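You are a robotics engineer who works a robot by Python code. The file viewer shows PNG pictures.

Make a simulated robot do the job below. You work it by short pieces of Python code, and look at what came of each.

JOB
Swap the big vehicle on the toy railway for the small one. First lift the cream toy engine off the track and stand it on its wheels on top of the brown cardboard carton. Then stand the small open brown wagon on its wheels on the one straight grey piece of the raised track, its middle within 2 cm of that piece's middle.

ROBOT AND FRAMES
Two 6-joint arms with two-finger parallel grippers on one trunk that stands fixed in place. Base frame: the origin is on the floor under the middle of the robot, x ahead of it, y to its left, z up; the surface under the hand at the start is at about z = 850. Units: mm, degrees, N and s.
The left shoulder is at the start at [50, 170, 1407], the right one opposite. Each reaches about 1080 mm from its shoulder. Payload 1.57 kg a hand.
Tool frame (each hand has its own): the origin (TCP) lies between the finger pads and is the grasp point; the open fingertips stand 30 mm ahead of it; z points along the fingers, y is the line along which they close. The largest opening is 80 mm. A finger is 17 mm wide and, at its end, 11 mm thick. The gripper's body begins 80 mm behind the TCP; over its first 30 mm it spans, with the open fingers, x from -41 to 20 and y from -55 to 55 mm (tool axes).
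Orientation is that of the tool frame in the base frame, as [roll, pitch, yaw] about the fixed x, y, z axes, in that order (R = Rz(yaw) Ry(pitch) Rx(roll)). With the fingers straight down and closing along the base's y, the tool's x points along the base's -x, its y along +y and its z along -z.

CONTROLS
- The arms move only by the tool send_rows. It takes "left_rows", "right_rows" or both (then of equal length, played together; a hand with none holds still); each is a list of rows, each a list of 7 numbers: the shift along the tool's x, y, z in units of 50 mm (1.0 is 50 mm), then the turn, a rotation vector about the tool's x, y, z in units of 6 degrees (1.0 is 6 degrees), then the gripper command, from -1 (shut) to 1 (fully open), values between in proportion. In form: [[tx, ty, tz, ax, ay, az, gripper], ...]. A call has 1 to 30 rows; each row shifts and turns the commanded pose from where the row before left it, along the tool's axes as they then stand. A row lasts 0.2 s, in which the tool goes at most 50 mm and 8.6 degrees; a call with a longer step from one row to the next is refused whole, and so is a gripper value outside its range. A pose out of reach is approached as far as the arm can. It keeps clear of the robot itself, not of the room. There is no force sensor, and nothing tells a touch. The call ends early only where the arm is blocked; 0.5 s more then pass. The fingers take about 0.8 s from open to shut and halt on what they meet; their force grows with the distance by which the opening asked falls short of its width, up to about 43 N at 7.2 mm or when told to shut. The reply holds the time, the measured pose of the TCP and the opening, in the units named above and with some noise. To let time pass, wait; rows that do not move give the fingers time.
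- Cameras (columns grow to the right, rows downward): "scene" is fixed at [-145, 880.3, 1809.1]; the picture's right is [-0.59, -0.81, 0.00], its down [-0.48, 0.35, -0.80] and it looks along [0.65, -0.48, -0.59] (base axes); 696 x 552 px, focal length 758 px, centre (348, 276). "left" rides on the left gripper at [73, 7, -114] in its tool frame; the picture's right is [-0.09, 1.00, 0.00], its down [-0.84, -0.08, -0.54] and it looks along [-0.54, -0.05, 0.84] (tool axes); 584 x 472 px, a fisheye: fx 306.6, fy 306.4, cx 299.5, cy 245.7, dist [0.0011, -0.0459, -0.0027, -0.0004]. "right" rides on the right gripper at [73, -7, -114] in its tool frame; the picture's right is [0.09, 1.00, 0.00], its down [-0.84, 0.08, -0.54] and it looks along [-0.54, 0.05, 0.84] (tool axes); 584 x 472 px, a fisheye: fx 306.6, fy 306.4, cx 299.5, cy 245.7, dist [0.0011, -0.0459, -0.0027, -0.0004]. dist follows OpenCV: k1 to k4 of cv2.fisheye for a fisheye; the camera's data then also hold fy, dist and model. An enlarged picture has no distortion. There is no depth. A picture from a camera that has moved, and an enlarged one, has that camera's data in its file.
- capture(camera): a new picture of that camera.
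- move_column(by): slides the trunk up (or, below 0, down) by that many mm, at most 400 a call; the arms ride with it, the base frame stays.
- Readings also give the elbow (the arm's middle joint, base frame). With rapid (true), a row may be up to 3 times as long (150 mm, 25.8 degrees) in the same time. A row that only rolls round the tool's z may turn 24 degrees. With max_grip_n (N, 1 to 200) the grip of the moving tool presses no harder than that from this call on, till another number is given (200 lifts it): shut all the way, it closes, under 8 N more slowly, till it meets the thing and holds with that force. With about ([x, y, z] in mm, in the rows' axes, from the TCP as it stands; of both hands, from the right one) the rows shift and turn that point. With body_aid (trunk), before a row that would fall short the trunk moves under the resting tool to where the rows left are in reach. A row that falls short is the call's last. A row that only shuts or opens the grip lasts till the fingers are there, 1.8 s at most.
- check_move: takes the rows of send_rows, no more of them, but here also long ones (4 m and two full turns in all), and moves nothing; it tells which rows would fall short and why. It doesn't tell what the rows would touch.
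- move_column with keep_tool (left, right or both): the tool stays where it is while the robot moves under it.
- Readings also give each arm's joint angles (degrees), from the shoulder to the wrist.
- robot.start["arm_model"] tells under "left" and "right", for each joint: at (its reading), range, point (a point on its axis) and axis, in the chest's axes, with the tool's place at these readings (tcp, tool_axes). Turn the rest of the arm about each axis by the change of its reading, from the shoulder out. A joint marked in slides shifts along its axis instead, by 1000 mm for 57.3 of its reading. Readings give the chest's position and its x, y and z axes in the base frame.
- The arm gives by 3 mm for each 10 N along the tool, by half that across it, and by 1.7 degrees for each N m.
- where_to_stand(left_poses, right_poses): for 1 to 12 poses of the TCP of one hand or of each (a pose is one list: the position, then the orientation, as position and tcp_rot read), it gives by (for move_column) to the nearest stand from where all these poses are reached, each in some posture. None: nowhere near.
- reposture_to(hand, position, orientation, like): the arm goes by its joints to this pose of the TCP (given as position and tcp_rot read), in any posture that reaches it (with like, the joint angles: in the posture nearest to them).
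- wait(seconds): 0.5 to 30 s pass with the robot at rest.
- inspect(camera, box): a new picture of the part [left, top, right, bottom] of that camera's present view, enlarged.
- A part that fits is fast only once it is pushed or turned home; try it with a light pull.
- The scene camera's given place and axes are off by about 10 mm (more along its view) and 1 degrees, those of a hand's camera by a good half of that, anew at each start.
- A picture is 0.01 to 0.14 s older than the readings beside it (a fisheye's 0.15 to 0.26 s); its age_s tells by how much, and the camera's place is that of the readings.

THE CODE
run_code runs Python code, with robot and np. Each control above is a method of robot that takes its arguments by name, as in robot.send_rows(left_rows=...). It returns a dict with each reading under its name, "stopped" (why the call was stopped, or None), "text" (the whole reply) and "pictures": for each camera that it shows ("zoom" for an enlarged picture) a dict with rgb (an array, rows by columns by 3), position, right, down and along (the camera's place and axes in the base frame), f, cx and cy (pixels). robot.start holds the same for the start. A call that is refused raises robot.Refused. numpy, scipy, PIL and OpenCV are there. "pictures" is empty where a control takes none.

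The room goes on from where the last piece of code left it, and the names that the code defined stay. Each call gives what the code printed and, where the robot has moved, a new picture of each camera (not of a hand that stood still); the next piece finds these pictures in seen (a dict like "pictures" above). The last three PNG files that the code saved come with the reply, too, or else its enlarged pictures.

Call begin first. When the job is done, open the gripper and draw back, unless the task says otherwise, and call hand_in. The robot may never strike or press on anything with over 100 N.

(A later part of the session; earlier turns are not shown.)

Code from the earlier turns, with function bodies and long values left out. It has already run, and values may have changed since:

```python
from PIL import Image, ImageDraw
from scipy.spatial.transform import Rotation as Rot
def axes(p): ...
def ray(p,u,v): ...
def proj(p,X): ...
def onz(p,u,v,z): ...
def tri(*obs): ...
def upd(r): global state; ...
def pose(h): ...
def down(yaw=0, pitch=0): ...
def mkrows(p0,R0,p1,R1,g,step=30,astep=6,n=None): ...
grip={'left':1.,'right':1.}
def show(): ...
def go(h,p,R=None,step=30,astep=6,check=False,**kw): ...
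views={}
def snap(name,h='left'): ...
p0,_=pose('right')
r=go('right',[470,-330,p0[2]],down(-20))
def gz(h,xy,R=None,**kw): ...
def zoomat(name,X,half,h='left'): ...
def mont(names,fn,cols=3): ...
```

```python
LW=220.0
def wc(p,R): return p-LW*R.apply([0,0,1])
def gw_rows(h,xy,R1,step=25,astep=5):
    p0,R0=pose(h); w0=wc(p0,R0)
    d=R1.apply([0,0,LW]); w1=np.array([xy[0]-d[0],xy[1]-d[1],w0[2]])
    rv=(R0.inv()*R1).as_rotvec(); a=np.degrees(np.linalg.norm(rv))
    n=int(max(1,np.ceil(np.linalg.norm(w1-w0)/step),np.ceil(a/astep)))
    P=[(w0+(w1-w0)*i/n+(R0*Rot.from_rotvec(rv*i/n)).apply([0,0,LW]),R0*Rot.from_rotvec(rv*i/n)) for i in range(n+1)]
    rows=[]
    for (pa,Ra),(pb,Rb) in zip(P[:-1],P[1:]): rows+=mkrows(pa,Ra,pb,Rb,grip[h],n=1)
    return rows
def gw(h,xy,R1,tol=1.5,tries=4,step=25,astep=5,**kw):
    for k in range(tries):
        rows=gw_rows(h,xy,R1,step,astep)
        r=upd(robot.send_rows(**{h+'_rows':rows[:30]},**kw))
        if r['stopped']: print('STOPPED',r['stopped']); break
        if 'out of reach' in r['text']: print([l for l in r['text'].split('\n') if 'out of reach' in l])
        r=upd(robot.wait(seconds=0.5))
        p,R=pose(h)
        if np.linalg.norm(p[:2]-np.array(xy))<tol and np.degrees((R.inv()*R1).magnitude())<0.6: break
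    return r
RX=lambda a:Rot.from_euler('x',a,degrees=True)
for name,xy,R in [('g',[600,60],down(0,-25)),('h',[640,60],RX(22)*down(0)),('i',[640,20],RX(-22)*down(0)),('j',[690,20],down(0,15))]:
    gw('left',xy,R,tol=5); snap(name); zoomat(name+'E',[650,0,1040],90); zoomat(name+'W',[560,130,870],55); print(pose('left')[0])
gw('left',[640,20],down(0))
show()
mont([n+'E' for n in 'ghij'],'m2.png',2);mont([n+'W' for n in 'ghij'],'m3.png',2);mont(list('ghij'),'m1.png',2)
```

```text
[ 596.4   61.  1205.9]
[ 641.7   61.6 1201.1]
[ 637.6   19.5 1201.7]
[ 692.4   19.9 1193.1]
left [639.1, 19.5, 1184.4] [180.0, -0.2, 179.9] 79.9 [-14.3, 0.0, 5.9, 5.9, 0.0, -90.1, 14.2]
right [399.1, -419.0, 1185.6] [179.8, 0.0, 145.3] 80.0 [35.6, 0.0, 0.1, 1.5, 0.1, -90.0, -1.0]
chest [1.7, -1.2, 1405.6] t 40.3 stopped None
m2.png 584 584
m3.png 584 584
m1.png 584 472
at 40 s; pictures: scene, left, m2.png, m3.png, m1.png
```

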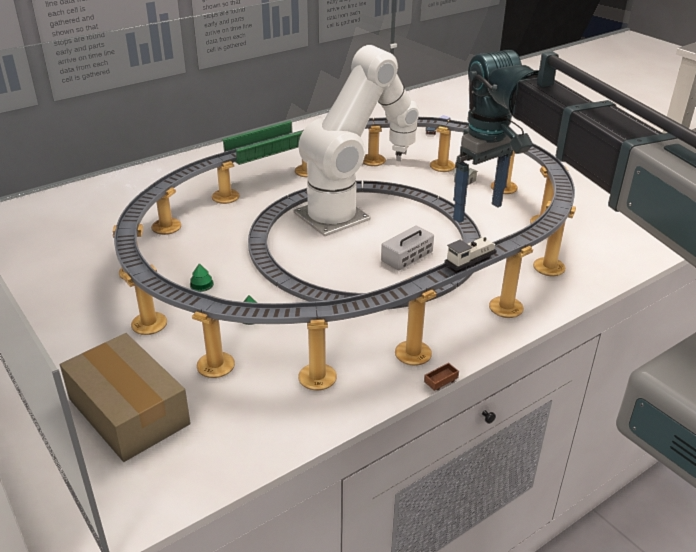

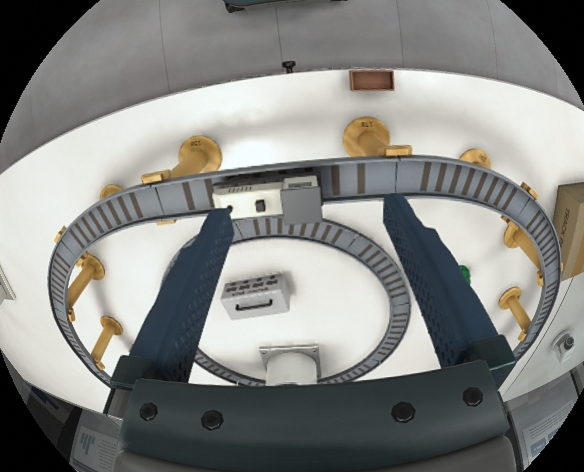

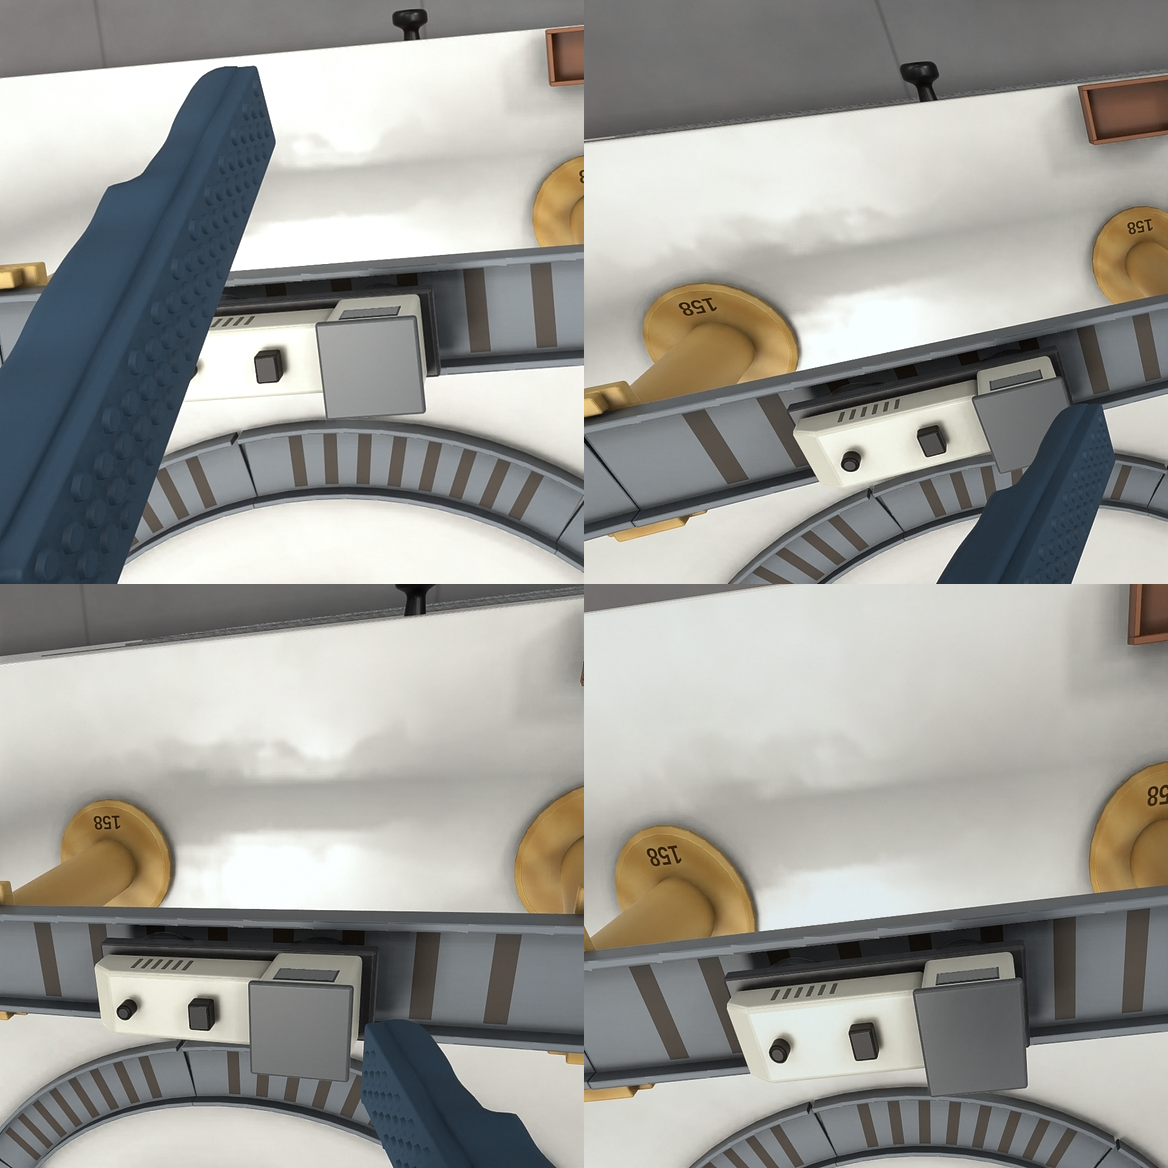

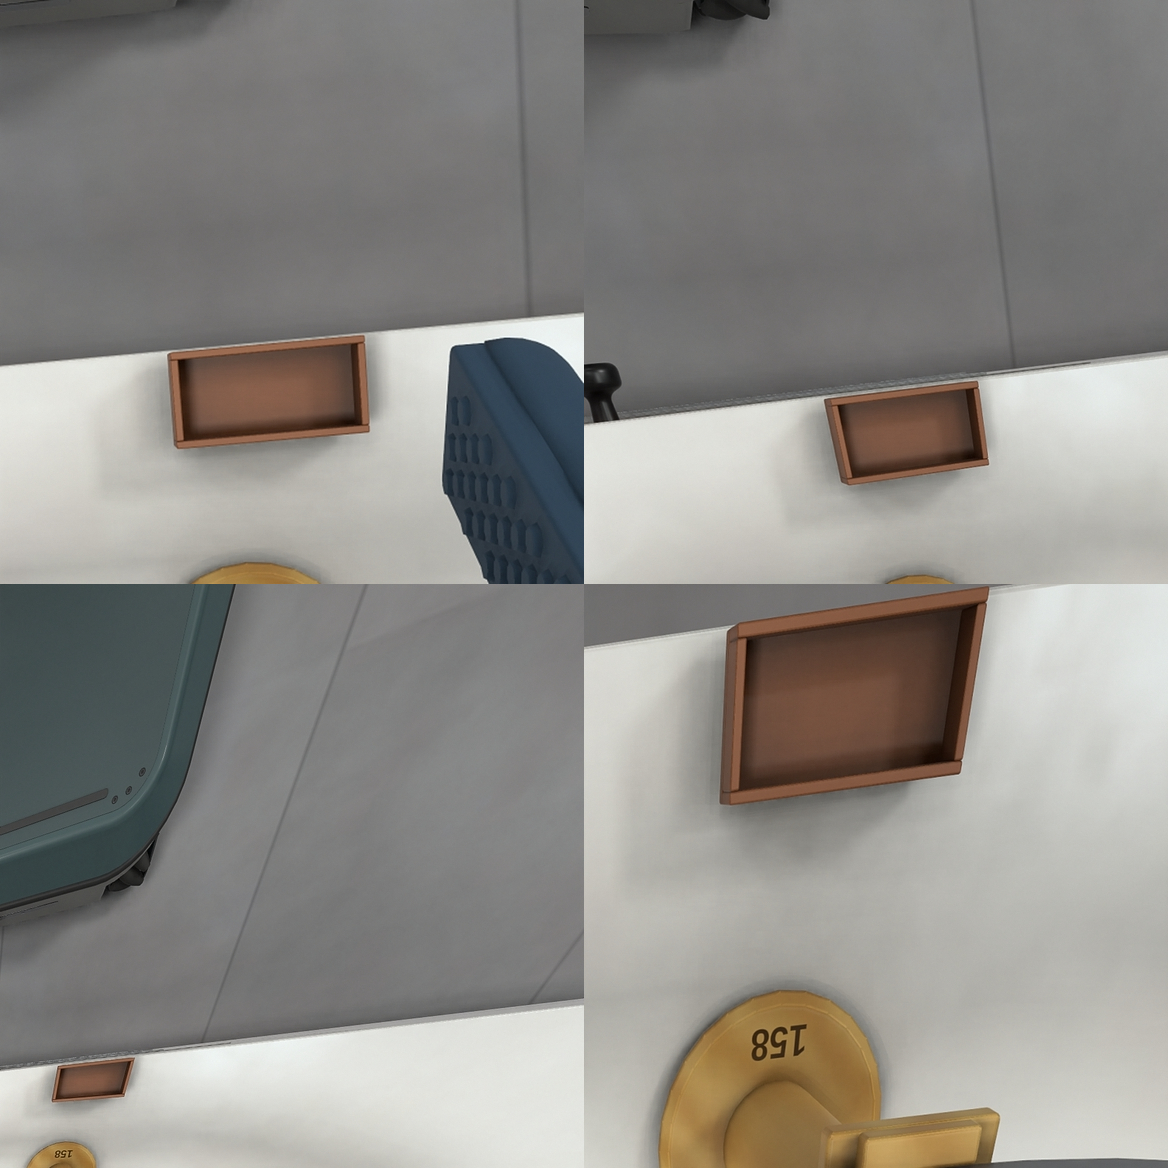

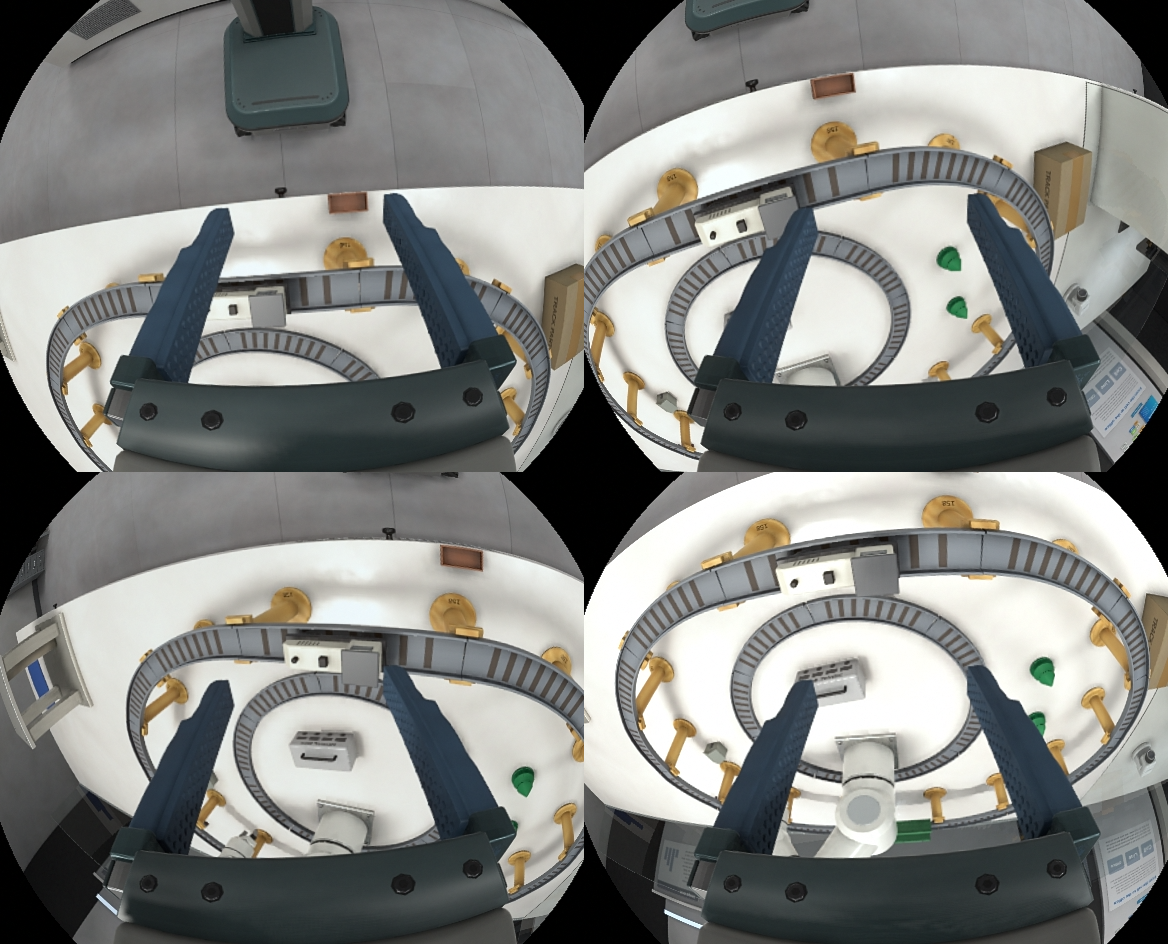

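```python
from scipy.optimize import least_squares
obs=[]
def add(view,**pts):
    for k,(u,v) in pts.items(): obs.append((view,k,u%584,v%584))
add('aW',W1=(159,399),W2=(305,383),W3=(298,464),W4=(160,479))
add('bW',W1=(774,377),W2=(953,359),W3=(958,453),W4=(783,472))
add('cW',W1=(1445,451),W2=(1563,309),W3=(1624,378),W4=(1508,512))
add('dW',W1=(160,892),W2=(285,972),W3=(232,1039),W4=(109,960))
add('eW',W1=(741,952),W2=(929,933),W3=(927,1024),W4=(746,1042))
add('fW',W1=(1316,846),W2=(1477,924),W3=(1440,1019),W4=(1281,947))
add('gW',W1=(170,352),W2=(365,336),W3=(369,432),W4=(177,448))
add('hW',W1=(829,398),W2=(978,381),W3=(989,464),W4=(846,484))
add('jW',W1=(738,622),W2=(989,587),W3=(961,773),W4=(729,805))
add('aE',R1=(311,391),R2=(424,381),R3=(428,482),R4=(324,491),D=(257,437))
add('bE',R1=(931,370),C=(832,406),D=(903,399))
add('cE',R1=(1516,335),R2=(1577,284),R3=(1647,337),R4=(1584,388),C=(1473,420),D=(1520,378))
add('dE',R1=(268,955),R2=(361,1002),R3=(305,1077),R4=(216,1032),C=(100,914),D=(186,955))
add('eE',R1=(899,927),R2=(999,919),R3=(1006,993),R4=(916,1000),D=(855,953))
add('fE',R1=(1520,954),R2=(1620,991),R3=(1600,1094),R4=(1509,1060),C=(1377,951),D=(1465,986))
add('gE',R1=(317,322),R2=(416,315),R3=(426,413),R4=(326,420),D=(267,367))
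add('hE',R1=(973,397),R2=(1061,376),R4=(999,474),C=(850,463),D=(932,442))
add('iE',R1=(248,980),R2=(353,986),R3=(349,1081),R4=(252,1075),C=(124,1011),D=(201,1015))
add('jE',R1=(913,989),R2=(1022,978),R3=(1028,1087),R4=(929,1097),C=(778,1052),D=(864,1043))
def corr(p,c):
    q=dict(p); A=axes(p); A2=A@Rot.from_rotvec(np.radians(c[3:6])).as_matrix()
    q['position']=np.array(p['position'])+A@c[:3]; q['right'],q['down'],q['along']=A2.T; return q
def BA():
    names=sorted({o[1] for o in obs}); vs=sorted({o[0] for o in obs})
    X0=np.array([tri(*[(views[v],u,w) for v,k,u,w in obs if k==n])[0] for n in names])
    def res(x):
        c=x[:6]; X=x[6:6+3*len(names)].reshape(-1,3); e=x[6+3*len(names):].reshape(-1,6); out=[]
        Q={v:corr(views[v],c+e[i]) for i,v in enumerate(vs)}
        for v,k,u,w in obs:
            o,d=ray(Q[v],u,w); Y=X[names.index(k)]-o
            out+=list(np.cross(d,Y)/0.35)
        return np.r_[out,c[:3]/5,c[3:]/0.7,(e/np.array([.4,.4,.4,.08,.08,.08])).ravel()]
    sol=least_squares(res,np.r_[np.zeros(6),X0.ravel(),np.zeros(6*len(vs))],loss='soft_l1')
    sd=np.sqrt(np.diag(np.linalg.inv(sol.jac.T@sol.jac)))
    print('c',np.round(sol.x[:6],2).tolist(),'sd',np.round(sd[:6],2).tolist(),'rms',np.sqrt(np.mean(sol.fun[:3*len(obs)]**2))*0.35)
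    X=sol.x[6:6+3*len(names)].reshape(-1,3)
    for i,n in enumerate(names): print(n,X[i],X0[i],sd[6+3*i:9+3*i])
    return sol.x[:6],dict(zip(names,X))
CL,P=BA()
```

```text
c [-1.13, -1.53, 0.15, -0.52, -0.55, 0.04] sd [1.27, 1.24, 0.73, 0.18, 0.19, 0.15] rms 0.2555160278553907
C [ 678.1  -51.8 1056.6] [ 678.4  -48.6 1055.1] [0.7 0.8 1.3]
D [ 678.2  -22.6 1055.4] [ 678.2  -19.2 1053.6] [0.6 0.7 1.3]
R1 [ 661.8   -2.5 1061.9] [ 661.6    0.8 1060.6] [0.6 0.7 1.2]
R2 [ 661.3   31.1 1063.1] [ 660.9   34.7 1061.9] [0.6 0.7 1.2]
R3 [ 694.3   31.1 1064.1] [ 693.9   34.8 1062.5] [0.6 0.7 1.2]
R4 [ 694.7   -2.5 1064. ] [ 694.7    1.  1062.1] [0.7 0.7 1.3]
W1 [570.9  89.9 874.1] [568.5  94.6 873.2] [0.9 0.9 2.2]
W2 [571.  149.7 873.7] [568.2 154.3 874. ] [0.9 0.9 2.2]
W3 [599.9 149.4 875.3] [597.1 154.2 875.8] [0.8 0.9 2.3]
W4 [600.   89.8 874.5] [597.6  94.5 874.2] [0.8 0.9 2.2]
at 40 s; pictures: none, as the robot has not moved
```

```python
V=lambda n:corr(views[n],CL)
for name,xy,R in [('k',[750,10],down(0)),('m',[640,10],down(0,15))]:
    gw('left',xy,R,tol=5); snap(name); zoomat(name+'A',[678,-115,1010],45); zoomat(name+'E',[678,-15,1035],70); zoomat(name+'B',[678,120,1010],45); print(pose('left')[0])
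mont(['kA','kE','kB','mA','mE','mB'],'m1.png')
z=zoomat('sE',[678,-15,1035],45,'scene')
z=zoomat('sW',[585,120,865],45,'scene')
z=zoomat('sT',[678,0,1010],100,'scene')
z=zoomat('sC',[812,644,900],85,'scene')
mont(['sE','sW','sT','sC'],'m2.png',2)
```

```text
[ 751.7   13.1 1183.8]
[ 638.7    7.4 1193. ]
m1.png 584 584
m2.png 696 552
at 46 s; pictures: scene, left, sT.png, sC.png, m2.png
```

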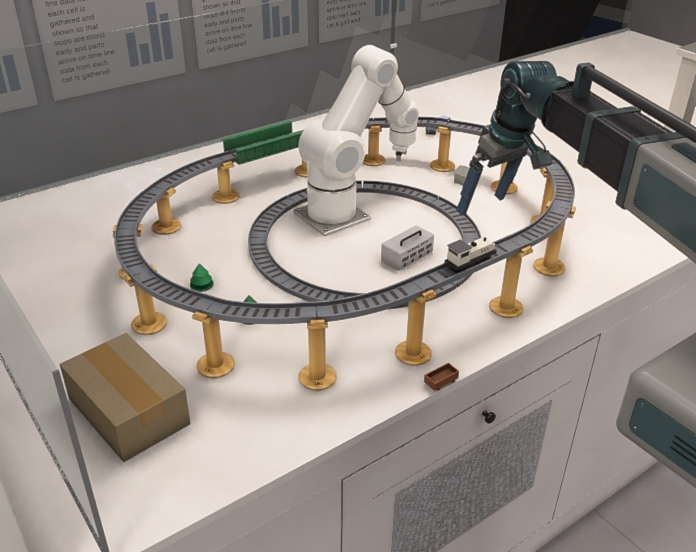

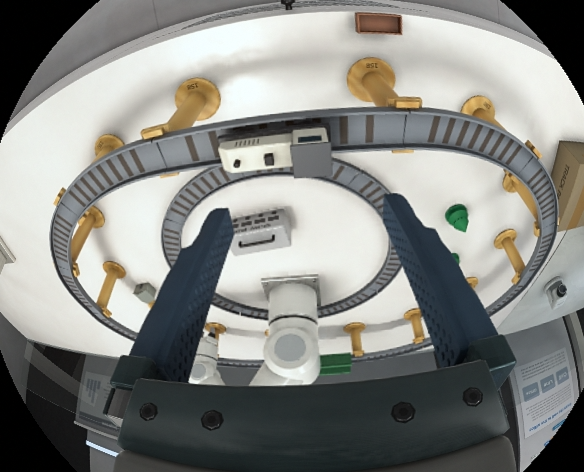

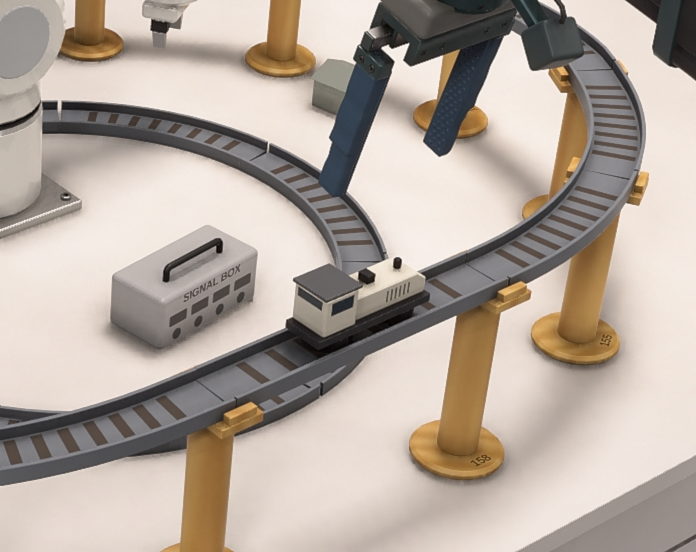

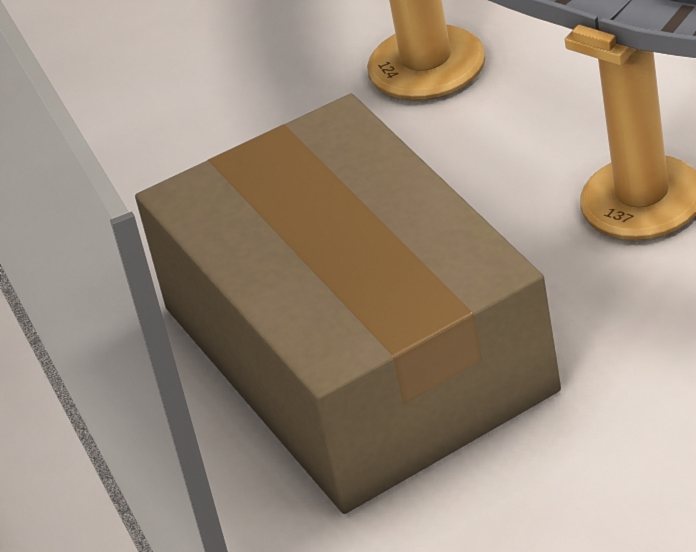

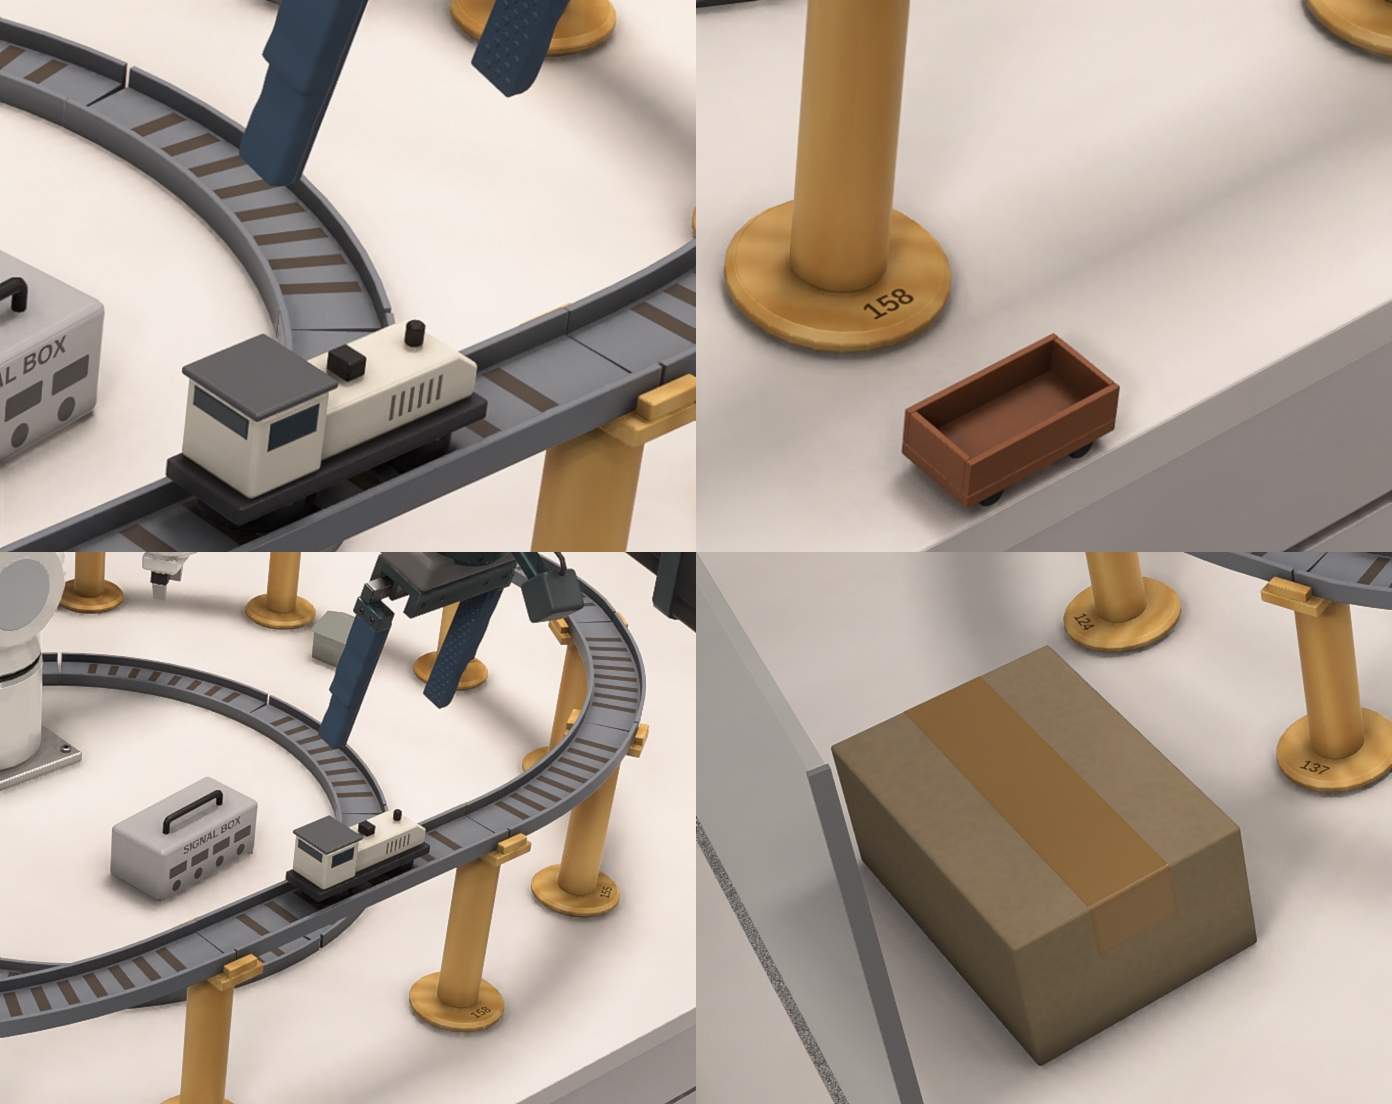

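View /workdir/runs/start0/m1.png

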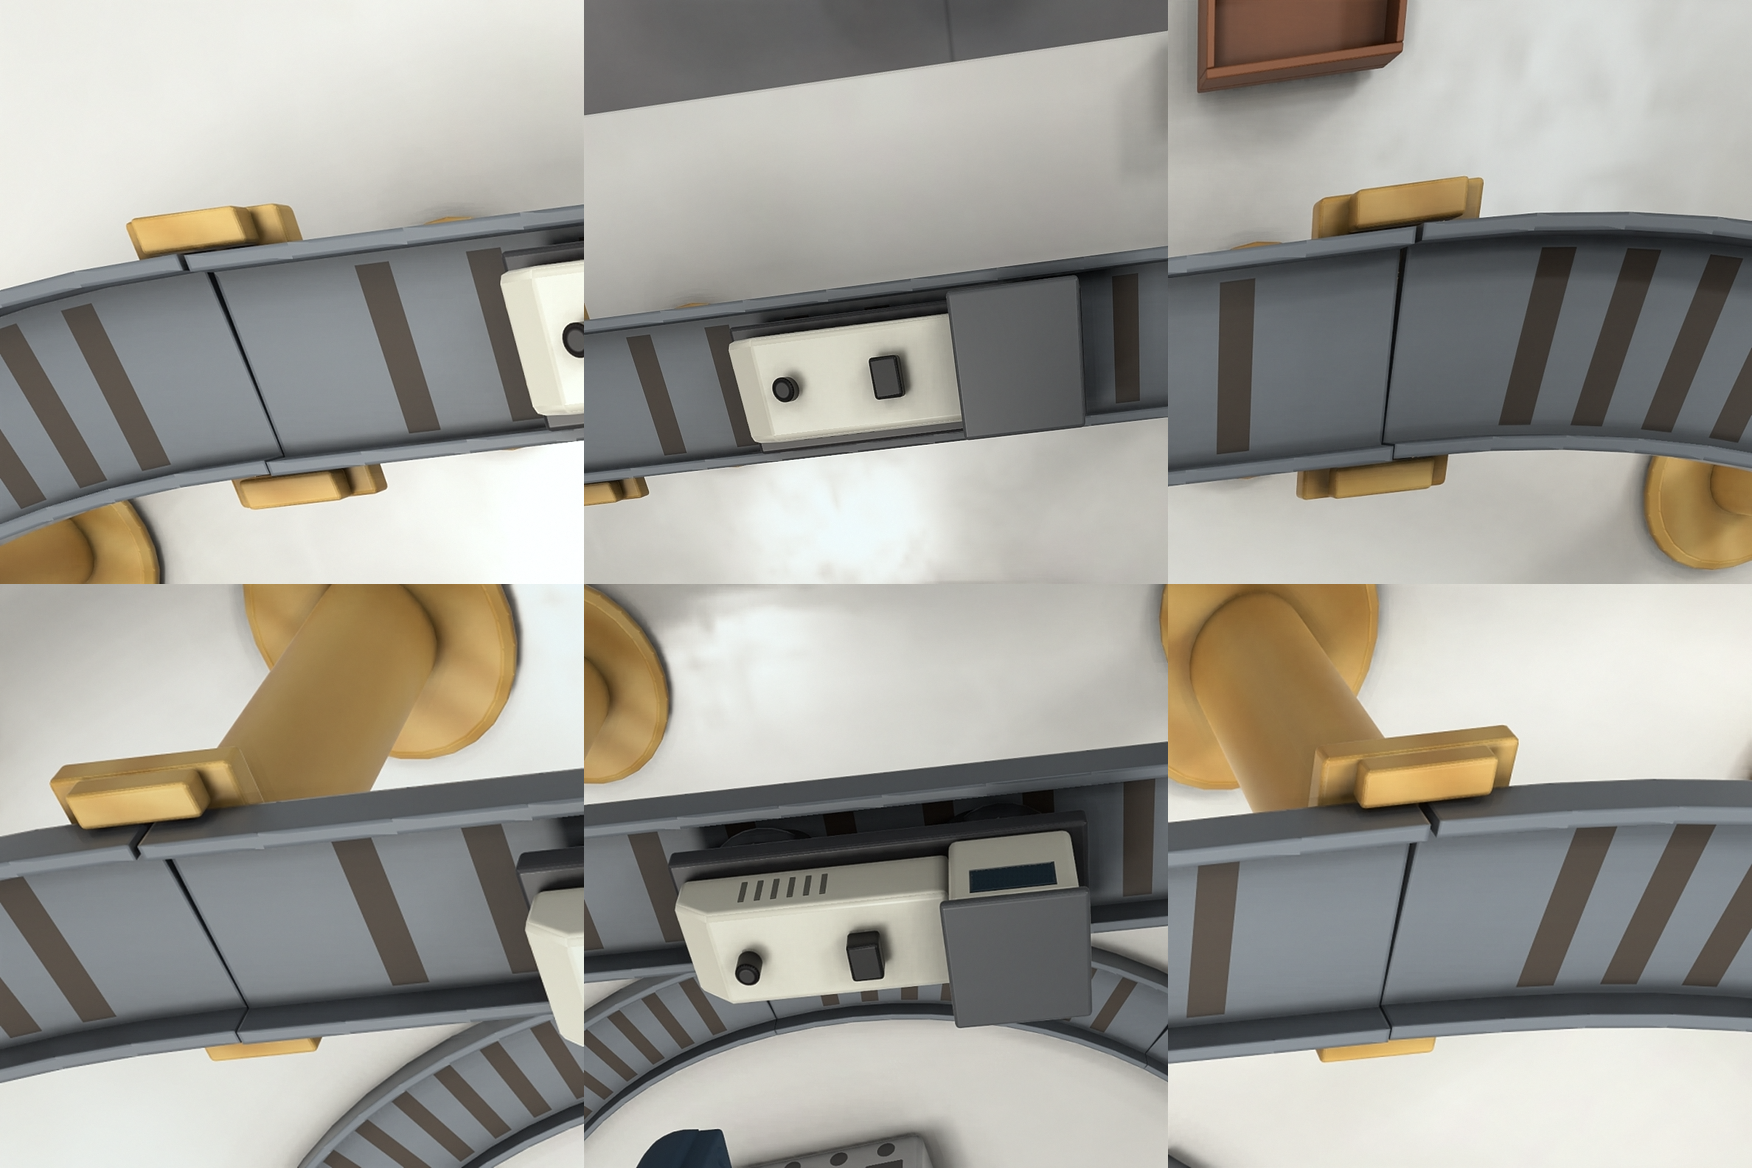

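```python
add('kA',Af=(283,447),Anw=(188,255),Afw=(271,475),S1=(409,433),S2=(439,430))
add('mA',Af=(247,1008),Anw=(139,850),Afw=(240,1042),S1=(393,985),S2=(428,982))
add('kB',Bf=(1383,443),Bnw=(1415,226),Bfw=(1393,458),S3=(1217,453),S4=(1248,451))
add('mB',Bf=(1381,1007),Bnw=(1427,824),Bfw=(1389,1039),S3=(1187,1017),S4=(1224,1015))
add('kE',R1=(946,294),R2=(1080,276),R3=(1085,426),R4=(965,439),C=(784,390),D=(886,377))
add('mE',R1=(940,901),R2=(1090,887),R3=(1093,1017),R4=(957,1028),C=(747,973),D=(866,963))
CL,P=BA()
gw('left',[700,420],down(0),tol=5)
for name,xy,R in [('n',[720,560],down(0)),('o',[620,520],down(0)),('p',[790,540],down(35))]:
    gw('left',xy,R,tol=5); snap(name); zoomat(name+'C',[812,644,920],110); print(pose('left')[0])
mont(['n','o','p','nC','oC','pC'],'m1.png')
```

```text
c [-1.47, -2.3, -0.37, -0.55, -0.54, 0.02] sd [1.26, 1.19, 0.71, 0.18, 0.19, 0.15] rms 0.23584586585138329
Af [ 693.2 -142.  1016. ] [ 693.8 -138.  1015.3] [1.1 1.6 2.2]
Afw [ 698.5 -144.9 1020.2] [ 699.2 -140.9 1019.4] [1.1 1.6 2.2]
Anw [ 654.7 -143.1 1022.2] [ 655.4 -139.3 1021.9] [1.  1.6 2.1]
Bf [ 695.3  109.9 1012.4] [ 694.6  114.4 1012.3] [1.  1.1 2.1]
Bfw [ 698.1  110.  1020.4] [ 697.5  114.5 1020.1] [1.  1.1 2. ]
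Bnw [ 654.6  109.5 1019.8] [ 653.8  113.6 1020.3] [0.9 1.1 2. ]
C [ 678.   -52.5 1055.8] [ 678.6  -48.9 1054.9] [0.6 0.8 1.2]
D [ 678.   -23.2 1054.7] [ 678.4  -19.4 1053.6] [0.6 0.7 1.1]
R1 [ 661.5   -3.1 1061. ] [ 661.8    0.6 1060.3] [0.6 0.7 1.1]
R2 [ 661.1   30.7 1062.1] [ 661.2   34.5 1061.6] [0.6 0.7 1.1]
R3 [ 694.3   30.7 1063.2] [ 694.4   34.6 1062.2] [0.6 0.7 1.1]
R4 [ 694.5   -3.  1063.3] [ 695.     0.9 1061.9] [0.6 0.7 1.1]
S1 [ 693.5 -111.8 1012.1] [ 694.  -107.9 1011.5] [1.1 1.4 2.2]
S2 [ 693.6 -104.3 1012.1] [ 694.1 -100.3 1011.5] [1.1 1.3 2.2]
S3 [ 693.3   69.5 1012.2] [ 692.8   73.7 1011.9] [1.  0.9 2. ]
S4 [ 693.7   77.1 1012.3] [ 693.1   81.4 1012. ] [1.  1.  2.1]
W1 [570.3  89.7 873.2] [568.5  94.6 873.2] [0.8 1.  2.2]
W2 [570.4 149.6 872.8] [568.2 154.3 874. ] [0.8 1.  2.3]
W3 [599.3 149.4 874.4] [597.1 154.2 875.8] [0.8 1.  2.3]
W4 [599.5  89.6 873.7] [597.6  94.5 874.2] [0.8 0.9 2.2]
["left hand out of reach, approached as far as the arm can: row 12 (row 12: the arm can't take that pose from this posture; short by 12.0 mm and 0.0 degrees)"]
[ 717.1  558.9 1184.7]
[ 621.2  518.3 1185.5]
[ 791.2  541.2 1185.3]
m1.png 584 584
at 59 s; pictures: scene, left, p.png, pC.png, m1.png
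```

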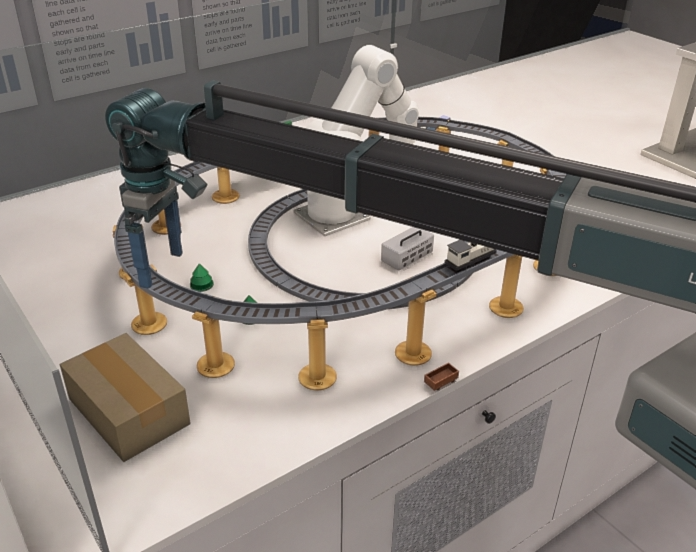

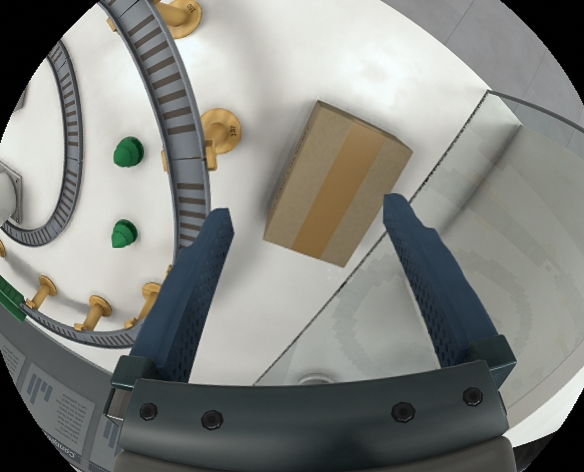

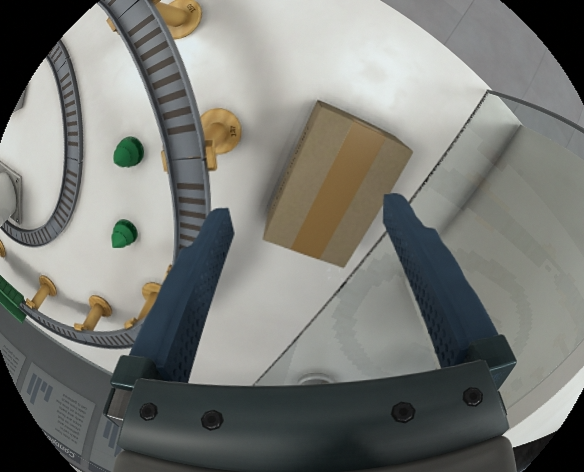

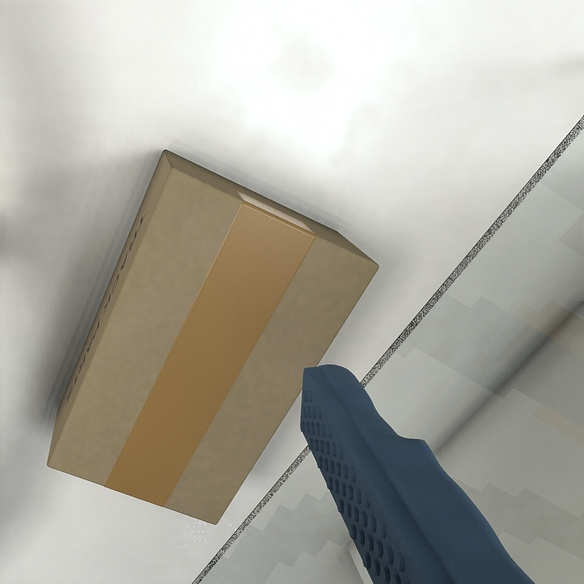

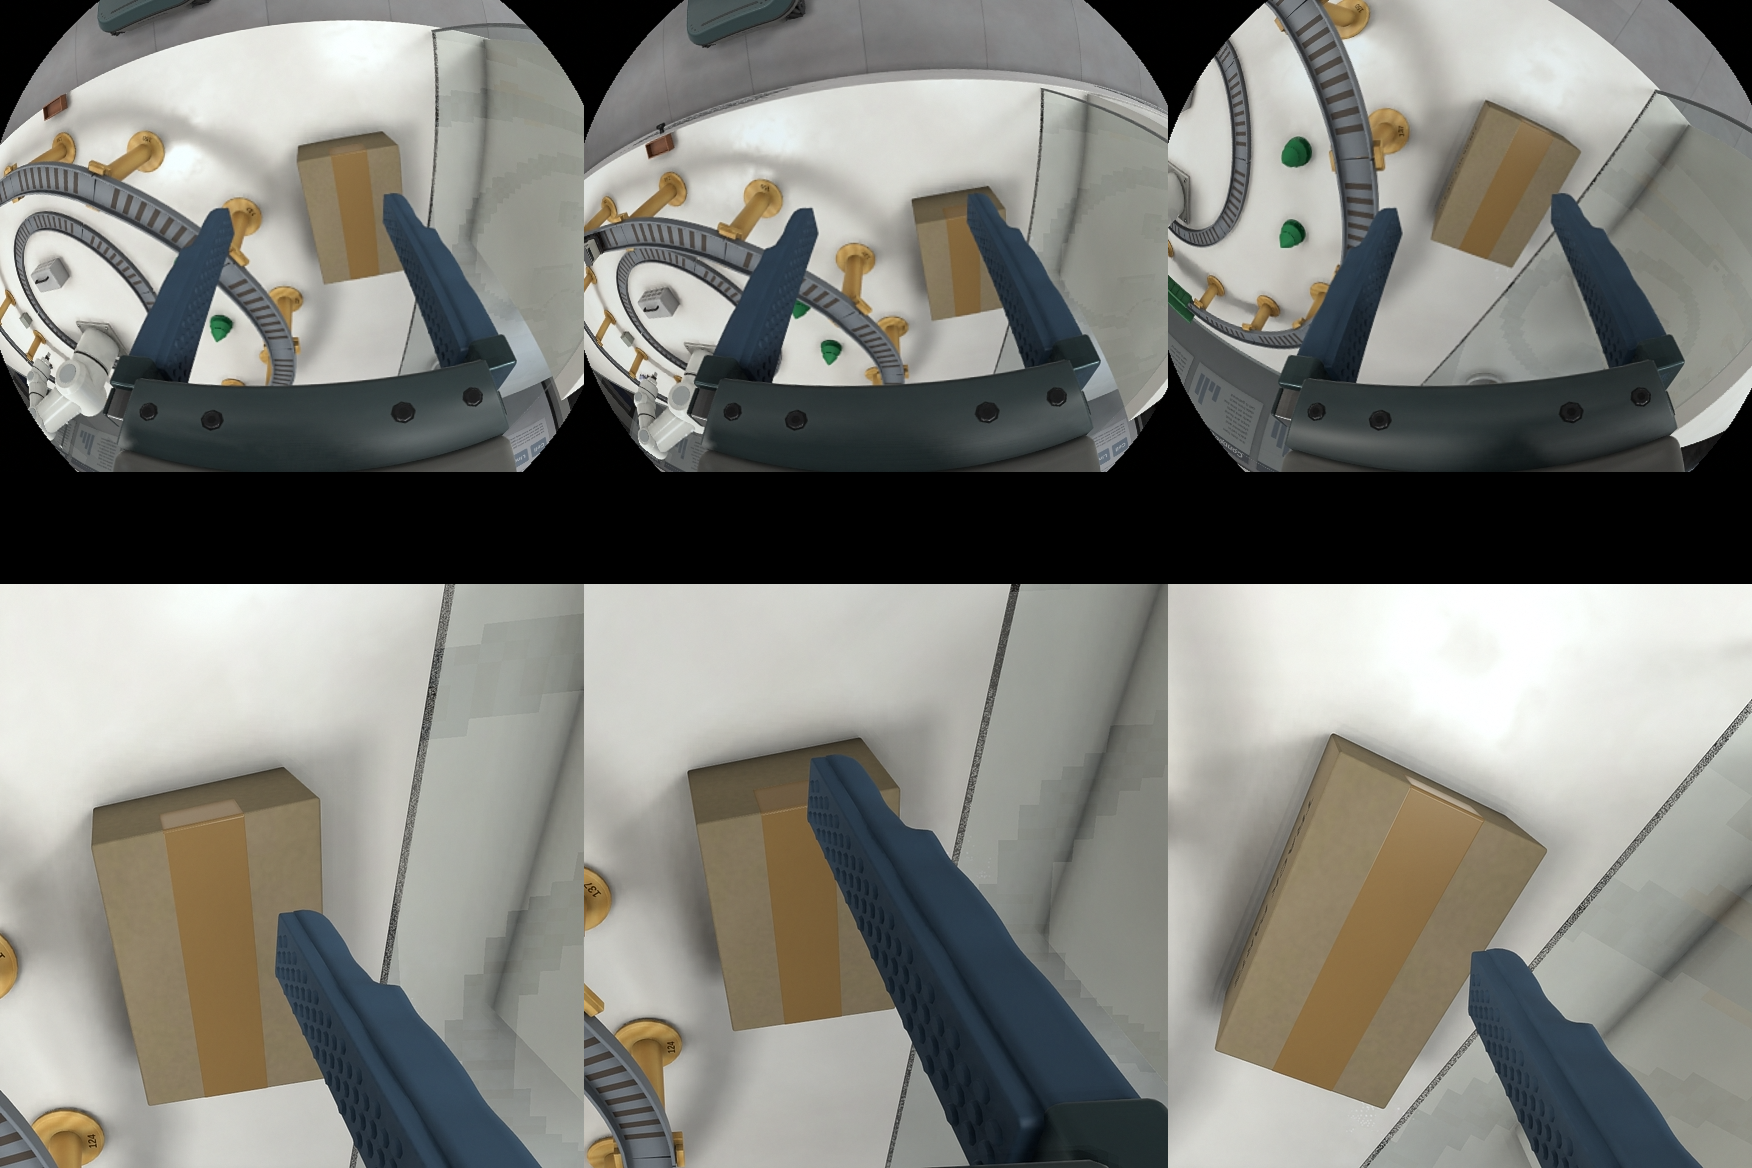

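```python
add('nC',K1=(91,848),K2=(320,798),K4=(149,1105),K1b=(94,808),K2b=(283,767),T1=(164,831),T2=(244,816),T4=(204,1097),T3=(268,1087))
add('oC',K2=(899,789),K4=(733,1031),K1b=(687,771),K2b=(860,738),T1=(762,814),T4=(784,1023),T3=(842,1016))
add('pC',K1=(1340,750),K2=(1547,849),K4=(1215,1051),K1b=(1333,733),T1=(1411,789),T2=(1483,821),T4=(1272,1071),T3=(1333,1091),K3=(1384,1108))
def adds(view,**pts):
    for k,(u,v) in pts.items(): obs.append((view,k,u%696,v%552))
adds('sC',K1=(544,276),K2=(317,398),K3=(135,196),K4=(352,93),K1b=(561,389),K2b=(345,514),T1=(473,311),T2=(393,356),T3=(208,159),T4=(287,124))
adds('sE',R1=(338,380),R2=(255,418),R3=(181,371),R4=(263,335),C=(415,324),D=(345,355),Af=(569,334),Afw=(566,309),Anw=(659,363))
adds('sW',W1=(1120,384),W2=(970,465),W3=(904,409),W4=(1054,333))
def BA():
    names=sorted({o[1] for o in obs}); vs=sorted({o[0] for o in obs if o[0][0]!='s'})
    X0=np.array([tri(*[(views[v],u,w) for v,k,u,w in obs if k==n])[0] for n in names]); N=3*len(names)
    def res(x):
        c=x[:6]; cs=x[6:12]; X=x[12:12+N].reshape(-1,3); e=x[12+N:].reshape(-1,6); out=[]
        Q={v:corr(views[v],c+e[i]) for i,v in enumerate(vs)}
        for v in {o[0] for o in obs if o[0][0]=='s'}: Q[v]=corr(views[v],cs)
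        for v,k,u,w in obs:
            o,d=ray(Q[v],u,w); Y=X[names.index(k)]-o
            out+=list(np.cross(d,Y)/0.4)
        return np.r_[out,c[:3]/5,c[3:]/0.7,cs[:3]/12,cs[3:]/1.0,(e/np.array([.4,.4,.4,.08,.08,.08])).ravel()]
    sol=least_squares(res,np.r_[np.zeros(12),X0.ravel(),np.zeros(6*len(vs))],loss='soft_l1',max_nfev=25)
    sd=np.sqrt(np.diag(np.linalg.inv(sol.jac.T@sol.jac)))
    print('c',np.round(sol.x[:12],2).tolist(),'sd',np.round(sd[:12],2).tolist(),'rms',np.sqrt(np.mean(sol.fun[:3*len(obs)]**2))*0.4)
    X=sol.x[12:12+N].reshape(-1,3)
    for i,n in enumerate(names): print(n,X[i],sd[12+3*i:15+3*i])
    return sol.x[:6],sol.x[6:12],dict(zip(names,X))
CL,CS,P=BA()
V=lambda n:corr(views[n],CS if n[0]=='s' else CL)
def onx(p,u,v,x):
    o,d=ray(p,u,v); return o+d*(x-o[0])/d[0]
def ony(p,u,v,y):
    o,d=ray(p,u,v); return o+d*(y-o[1])/d[1]
print('chassis front near top',tri((V('sE'),487,401),(V('mE'),671-584,862-584),(V('kE'),731-584,327)))
print('chassis rear near top',tri((V('sE'),238,511),(V('mE'),1086-584,820-584)))
print('hood near top at cab',tri((V('sE'),328,414),(V('mE'),944-584,882-584),(V('kE'),947-584,314)))
print('hood near bottom at cab',tri((V('sE'),326,455),(V('mE'),946-584,855-584)))
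print('hood far top',tri((V('mE'),952-584,982-584),(V('kE'),961-584,422)))
print('wagon bottom',onx(V('sW'),1115-696,429,P['W1'][0]),onx(V('sW'),965-696,509,P['W2'][0]),'wheel',onx(V('sW'),1079-696,459,P['W2'][0]+3))
print('glass top',onx(V('sC'),112,217,590),onx(V('sC'),133,213,590),tri((V('n'),433,32),(V('o'),1042-584,90),(V('p'),1656-1168,91)))
```

```text
c [0.19, -4.2, 8.22, 0.26, -0.02, 0.3, -0.21, -0.22, -8.93, 0.57, 0.0, -0.62] sd [1.53, 1.81, 2.56, 0.23, 0.26, 0.18, 8.34, 9.26, 5.24, 0.41, 0.34, 0.3] rms 1.6294734968426188
Af [ 710.8 -163.5  959.6] [ 8.5  6.3 11.3]
Afw [ 716.7 -166.3  965.5] [ 8.6  6.6 11.4]
Anw [ 665.4 -161.1  972.1] [ 7.   5.8 10.8]
Bf [ 694.1  113.5 1011.8] [1.3 2.1 4.3]
Bfw [ 697.   113.6 1019.6] [1.3 2.1 4.2]
Bnw [ 654.4  112.9 1019.9] [1.3 2.  3.9]
C [ 683.4  -52.  1033.7] [1.5 1.2 3.7]
D [ 683.   -21.2 1033.7] [1.5 1.1 3.5]
K1 [762.6 553.4 895. ] [3.6 1.9 6.6]
K1b [760.7 554.5 814.2] [2.5 2.2 7.3]
K2 [744.2 686.8 907.6] [1.7 2.5 5.1]
K2b [747.1 690.  812.8] [3.5 3.6 9.7]
K3 [950.  711.7 898.9] [7.4 4.1 8. ]
K4 [975.6 577.9 893.1] [5.4 2.1 7.2]
R1 [ 665.6   -0.2 1041.5] [1.3 1.2 3.4]
R2 [ 665.2   35.  1042.6] [1.3 1.2 3.4]
R3 [ 699.9   34.7 1043.3] [1.5 1.2 3.5]
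R4 [ 700.3   -0.3 1042.6] [1.5 1.1 3.5]
S1 [ 694.2 -105.1 1009.2] [37.7 39.4 89.2]
S2 [ 694.3  -97.5 1009.3] [36.4 35.9 86.7]
S3 [ 692.2   73.9 1011.7] [1.3 1.7 4.3]
S4 [ 692.5   81.4 1011.7] [1.3 1.8 4.3]
T1 [756.4 597.9 904.4] [1.9 2.  5.4]
T2 [750.6 644.8 902.8] [1.9 2.3 5.6]
T3 [956.8 668.1 904.6] [4.4 2.6 6.2]
T4 [966.5 620.9 898.8] [5.2 2.4 7. ]
W1 [568.4  98.  843.5] [1.1 2.  5. ]
W2 [568.2 160.5 845. ] [1.1 2.3 4.6]
W3 [598.5 160.5 845.1] [1.  2.4 4.7]
W4 [598.9  98.  842.8] [1. 2. 5.]
chassis front near top (array([ 665.1,  -70.4, 1002.3]), array([5.1, 6.8, 5.5]))
chassis rear near top (array([670.8,  36.9, 997.6]), array([4.1, 4.1]))
hood near top at cab (array([ 668.5,    0. , 1022. ]), array([3.9, 6.3, 4.4]))
hood near bottom at cab (array([ 673.8,   -1.2, 1001.8]), array([4.7, 4.7]))
hood far top (array([ 691.4,    0. , 1043. ]), array([0.2, 0.2]))
wagon bottom [568.4  98.5 826.5] [568.2 159.5 827.3] wheel [571.2 109.7 817.9]
glass top [ 590.   776.2 1193.1] [ 590.   768.9 1191.1] (array([575.4, 761.6, 856.6]), array([2.4, 0.9, 2.8]))
at 59 s; pictures: none, as the robot has not moved
```

```python
def BA(verbose=True):
    names=sorted({o[1] for o in obs}); vs=sorted({o[0] for o in obs if o[0][0]!='s'})
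    c0=np.array([-1.47,-2.3,-0.37,-0.55,-0.54,0.02])
    X0=[]
    for n in names:
        oo=[(corr(views[v],c0),u,w) for v,k,u,w in obs if k==n and v[0]!='s']
        if len(oo)<2: oo+=[(views[v],u,w) for v,k,u,w in obs if k==n and v[0]=='s']
        X0.append(tri(*oo)[0])
    X0=np.array(X0); N=X0.size
    O=[];Dc=[];A=[];vi=[];ki=[];iss=[]
    for v,k,u,w in obs:
        o,d=ray(views[v],u,w); a=axes(views[v]); O.append(o);Dc.append(a.T@d);A.append(a);iss.append(v[0]=='s');vi.append(0 if v[0]=='s' else vs.index(v));ki.append(names.index(k))
    O,Dc,A,vi,ki,iss=map(np.array,(O,Dc,A,vi,ki,iss))
    def res(x):
        c=x[:6]; cs=x[6:12]; X=x[12:12+N].reshape(-1,3); e=x[12+N:].reshape(-1,6)
        C=np.where(iss[:,None],cs,c+e[vi])
        o=O+np.einsum('nij,nj->ni',A,C[:,:3]); d=np.einsum('nij,nj->ni',A,Rot.from_rotvec(np.radians(C[:,3:])).apply(Dc))
        out=np.cross(d,X[ki]-o)/0.4
        return np.r_[out.ravel(),c[:3]/5,c[3:]/0.7,cs[:3]/12,cs[3:]/1.0,(e/np.array([.4,.4,.4,.08,.08,.08])).ravel()]
    sol=least_squares(res,np.r_[c0,np.zeros(6),X0.ravel(),np.zeros(6*len(vs))],method='lm')
    sd=np.sqrt(np.diag(np.linalg.inv(sol.jac.T@sol.jac)))
    rr=np.linalg.norm(sol.fun[:3*len(obs)].reshape(-1,3),axis=1)*0.4
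    print('c',np.round(sol.x[:12],2).tolist(),'sd',np.round(sd[:12],2).tolist(),'rms',np.sqrt(np.mean(rr**2)))
    print([(obs[i][:2],round(rr[i],1)) for i in np.argsort(-rr)[:8]])
    X=sol.x[12:12+N].reshape(-1,3)
    if verbose:
        for i,n in enumerate(names): print(n,X[i],sd[12+3*i:15+3*i])
    return sol.x[:6],sol.x[6:12],dict(zip(names,X))
CL,CS,P=BA()
def meas():
    print('chassis front near top',tri((V('sE'),487,401),(V('mE'),671-584,862-584),(V('kE'),731-584,327)))
    print('chassis rear near top',tri((V('sE'),238,511),(V('mE'),1086-584,820-584)))
    print('hood near top at cab',tri((V('sE'),328,414),(V('mE'),944-584,882-584),(V('kE'),947-584,314)))
    print('hood near bottom at cab',tri((V('sE'),326,455),(V('mE'),946-584,855-584)))
    print('hood far top',tri((V('mE'),952-584,982-584),(V('kE'),961-584,422)))
    print('wagon bottom',onx(V('sW'),1115-696,429,P['W1'][0]),onx(V('sW'),965-696,509,P['W2'][0]),'wheel',onx(V('sW'),1079-696,459,P['W2'][0]+3))
    print('glass top',onx(V('sC'),112,217,575),onx(V('sC'),133,213,575),tri((V('n'),433,32),(V('o'),1042-584,90),(V('p'),1656-1168,91)))
meas()
```

```text
c [-1.69, -2.55, -0.42, -0.63, -0.56, 0.05, 8.42, -1.32, -11.44, 1.59, -0.01, -0.57] sd [0.91, 0.98, 0.63, 0.14, 0.13, 0.09, 3.47, 4.99, 1.79, 0.2, 0.14, 0.09] rms 0.4536228274026075
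[(('sE', 'R3'), np.float64(1.2)), (('fW', 'W3'), np.float64(1.1)), (('nC', 'K1'), np.float64(1.0)), (('sE', 'R1'), np.float64(1.0)), (('pC', 'T1'), np.float64(1.0)), (('pC', 'K1'), np.float64(1.0)), (('iE', 'R4'), np.float64(1.0)), (('eE', 'R2'), np.float64(1.0))]
Af [ 693.8 -144.  1012.7] [0.9 1.  1.3]
Afw [ 698.6 -146.3 1018.6] [0.9 1.  1.3]
Anw [ 654.7 -143.7 1021.4] [0.8 1.  1.2]
Bf [ 695.5  109.6 1012.5] [1.  1.  2.1]
Bfw [ 698.3  109.7 1020.4] [1.  1.  2.1]
Bnw [ 654.9  109.3 1019.8] [0.8 1.  2. ]
C [ 677.8  -52.6 1056.7] [0.6 0.6 0.9]
D [ 677.8  -23.3 1055.7] [0.5 0.6 0.9]
K1 [756.5 545.7 934. ] [0.8 0.6 1.7]
K1b [756.1 546.2 852.1] [0.9 0.7 1.8]
K2 [741.8 673.9 934.1] [0.8 0.7 1.7]
K2b [742.2 673.7 850.7] [0.9 0.8 1.9]
K3 [939.7 696.7 933.1] [1.5 1.  2. ]
K4 [954.2 568.6 934.3] [1.8 0.7 2.2]
R1 [ 661.3   -3.3 1062.1] [0.5 0.6 0.9]
R2 [ 661.1   30.5 1062.4] [0.5 0.5 0.9]
R3 [ 694.5   30.4 1063. ] [0.5 0.5 0.9]
R4 [ 694.6   -3.3 1063.2] [0.5 0.6 0.9]
S1 [ 693.8 -112.9 1010.4] [0.9 1.  1.7]
S2 [ 693.9 -105.3 1010.4] [0.9 1.  1.7]
S3 [ 693.5   69.2 1012.3] [0.9 0.8 2.1]
S4 [ 693.9   76.8 1012.3] [0.9 0.8 2.1]
T1 [752.  587.9 935.4] [0.8 0.6 1.6]
T2 [747.3 632.6 934. ] [0.8 0.7 1.7]
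T3 [942.6 655.2 936.4] [1.5 0.9 2. ]
T4 [948.5 609.4 935.3] [1.7 0.8 2.1]
W1 [570.7  89.5 873.3] [0.6 0.6 0.9]
W2 [570.8 149.4 872.7] [0.6 0.6 1. ]
W3 [599.7 149.3 873.7] [0.6 0.6 0.9]
W4 [599.8  89.4 873.3] [0.6 0.6 0.9]
chassis front near top (array([ 661.4,  -71.5, 1030.4]), array([0.1, 0.4, 0.5]))
chassis rear near top (array([ 662.7,   31.7, 1028.6]), array([0.1, 0.1]))
hood near top at cab (array([ 665.1,   -4.5, 1048.3]), array([0.4, 1. , 0.8]))
hood near bottom at cab (array([ 663.6,   -3.4, 1035.6]), array([0.7, 0.7]))
hood far top (array([ 691.7,   -4.9, 1048.6]), array([0.1, 0.1]))
wagon bottom [570.7  89.  855.1] [570.8 149.3 855. ] wheel [573.8  99.9 846.3]
glass top [ 575.   766.7 1222.1] [ 575.   759.5 1220.3] (array([579. , 759.4, 855.5]), array([0.5, 0.3, 0.5]))
at 59 s; pictures: none, as the robot has not moved
```

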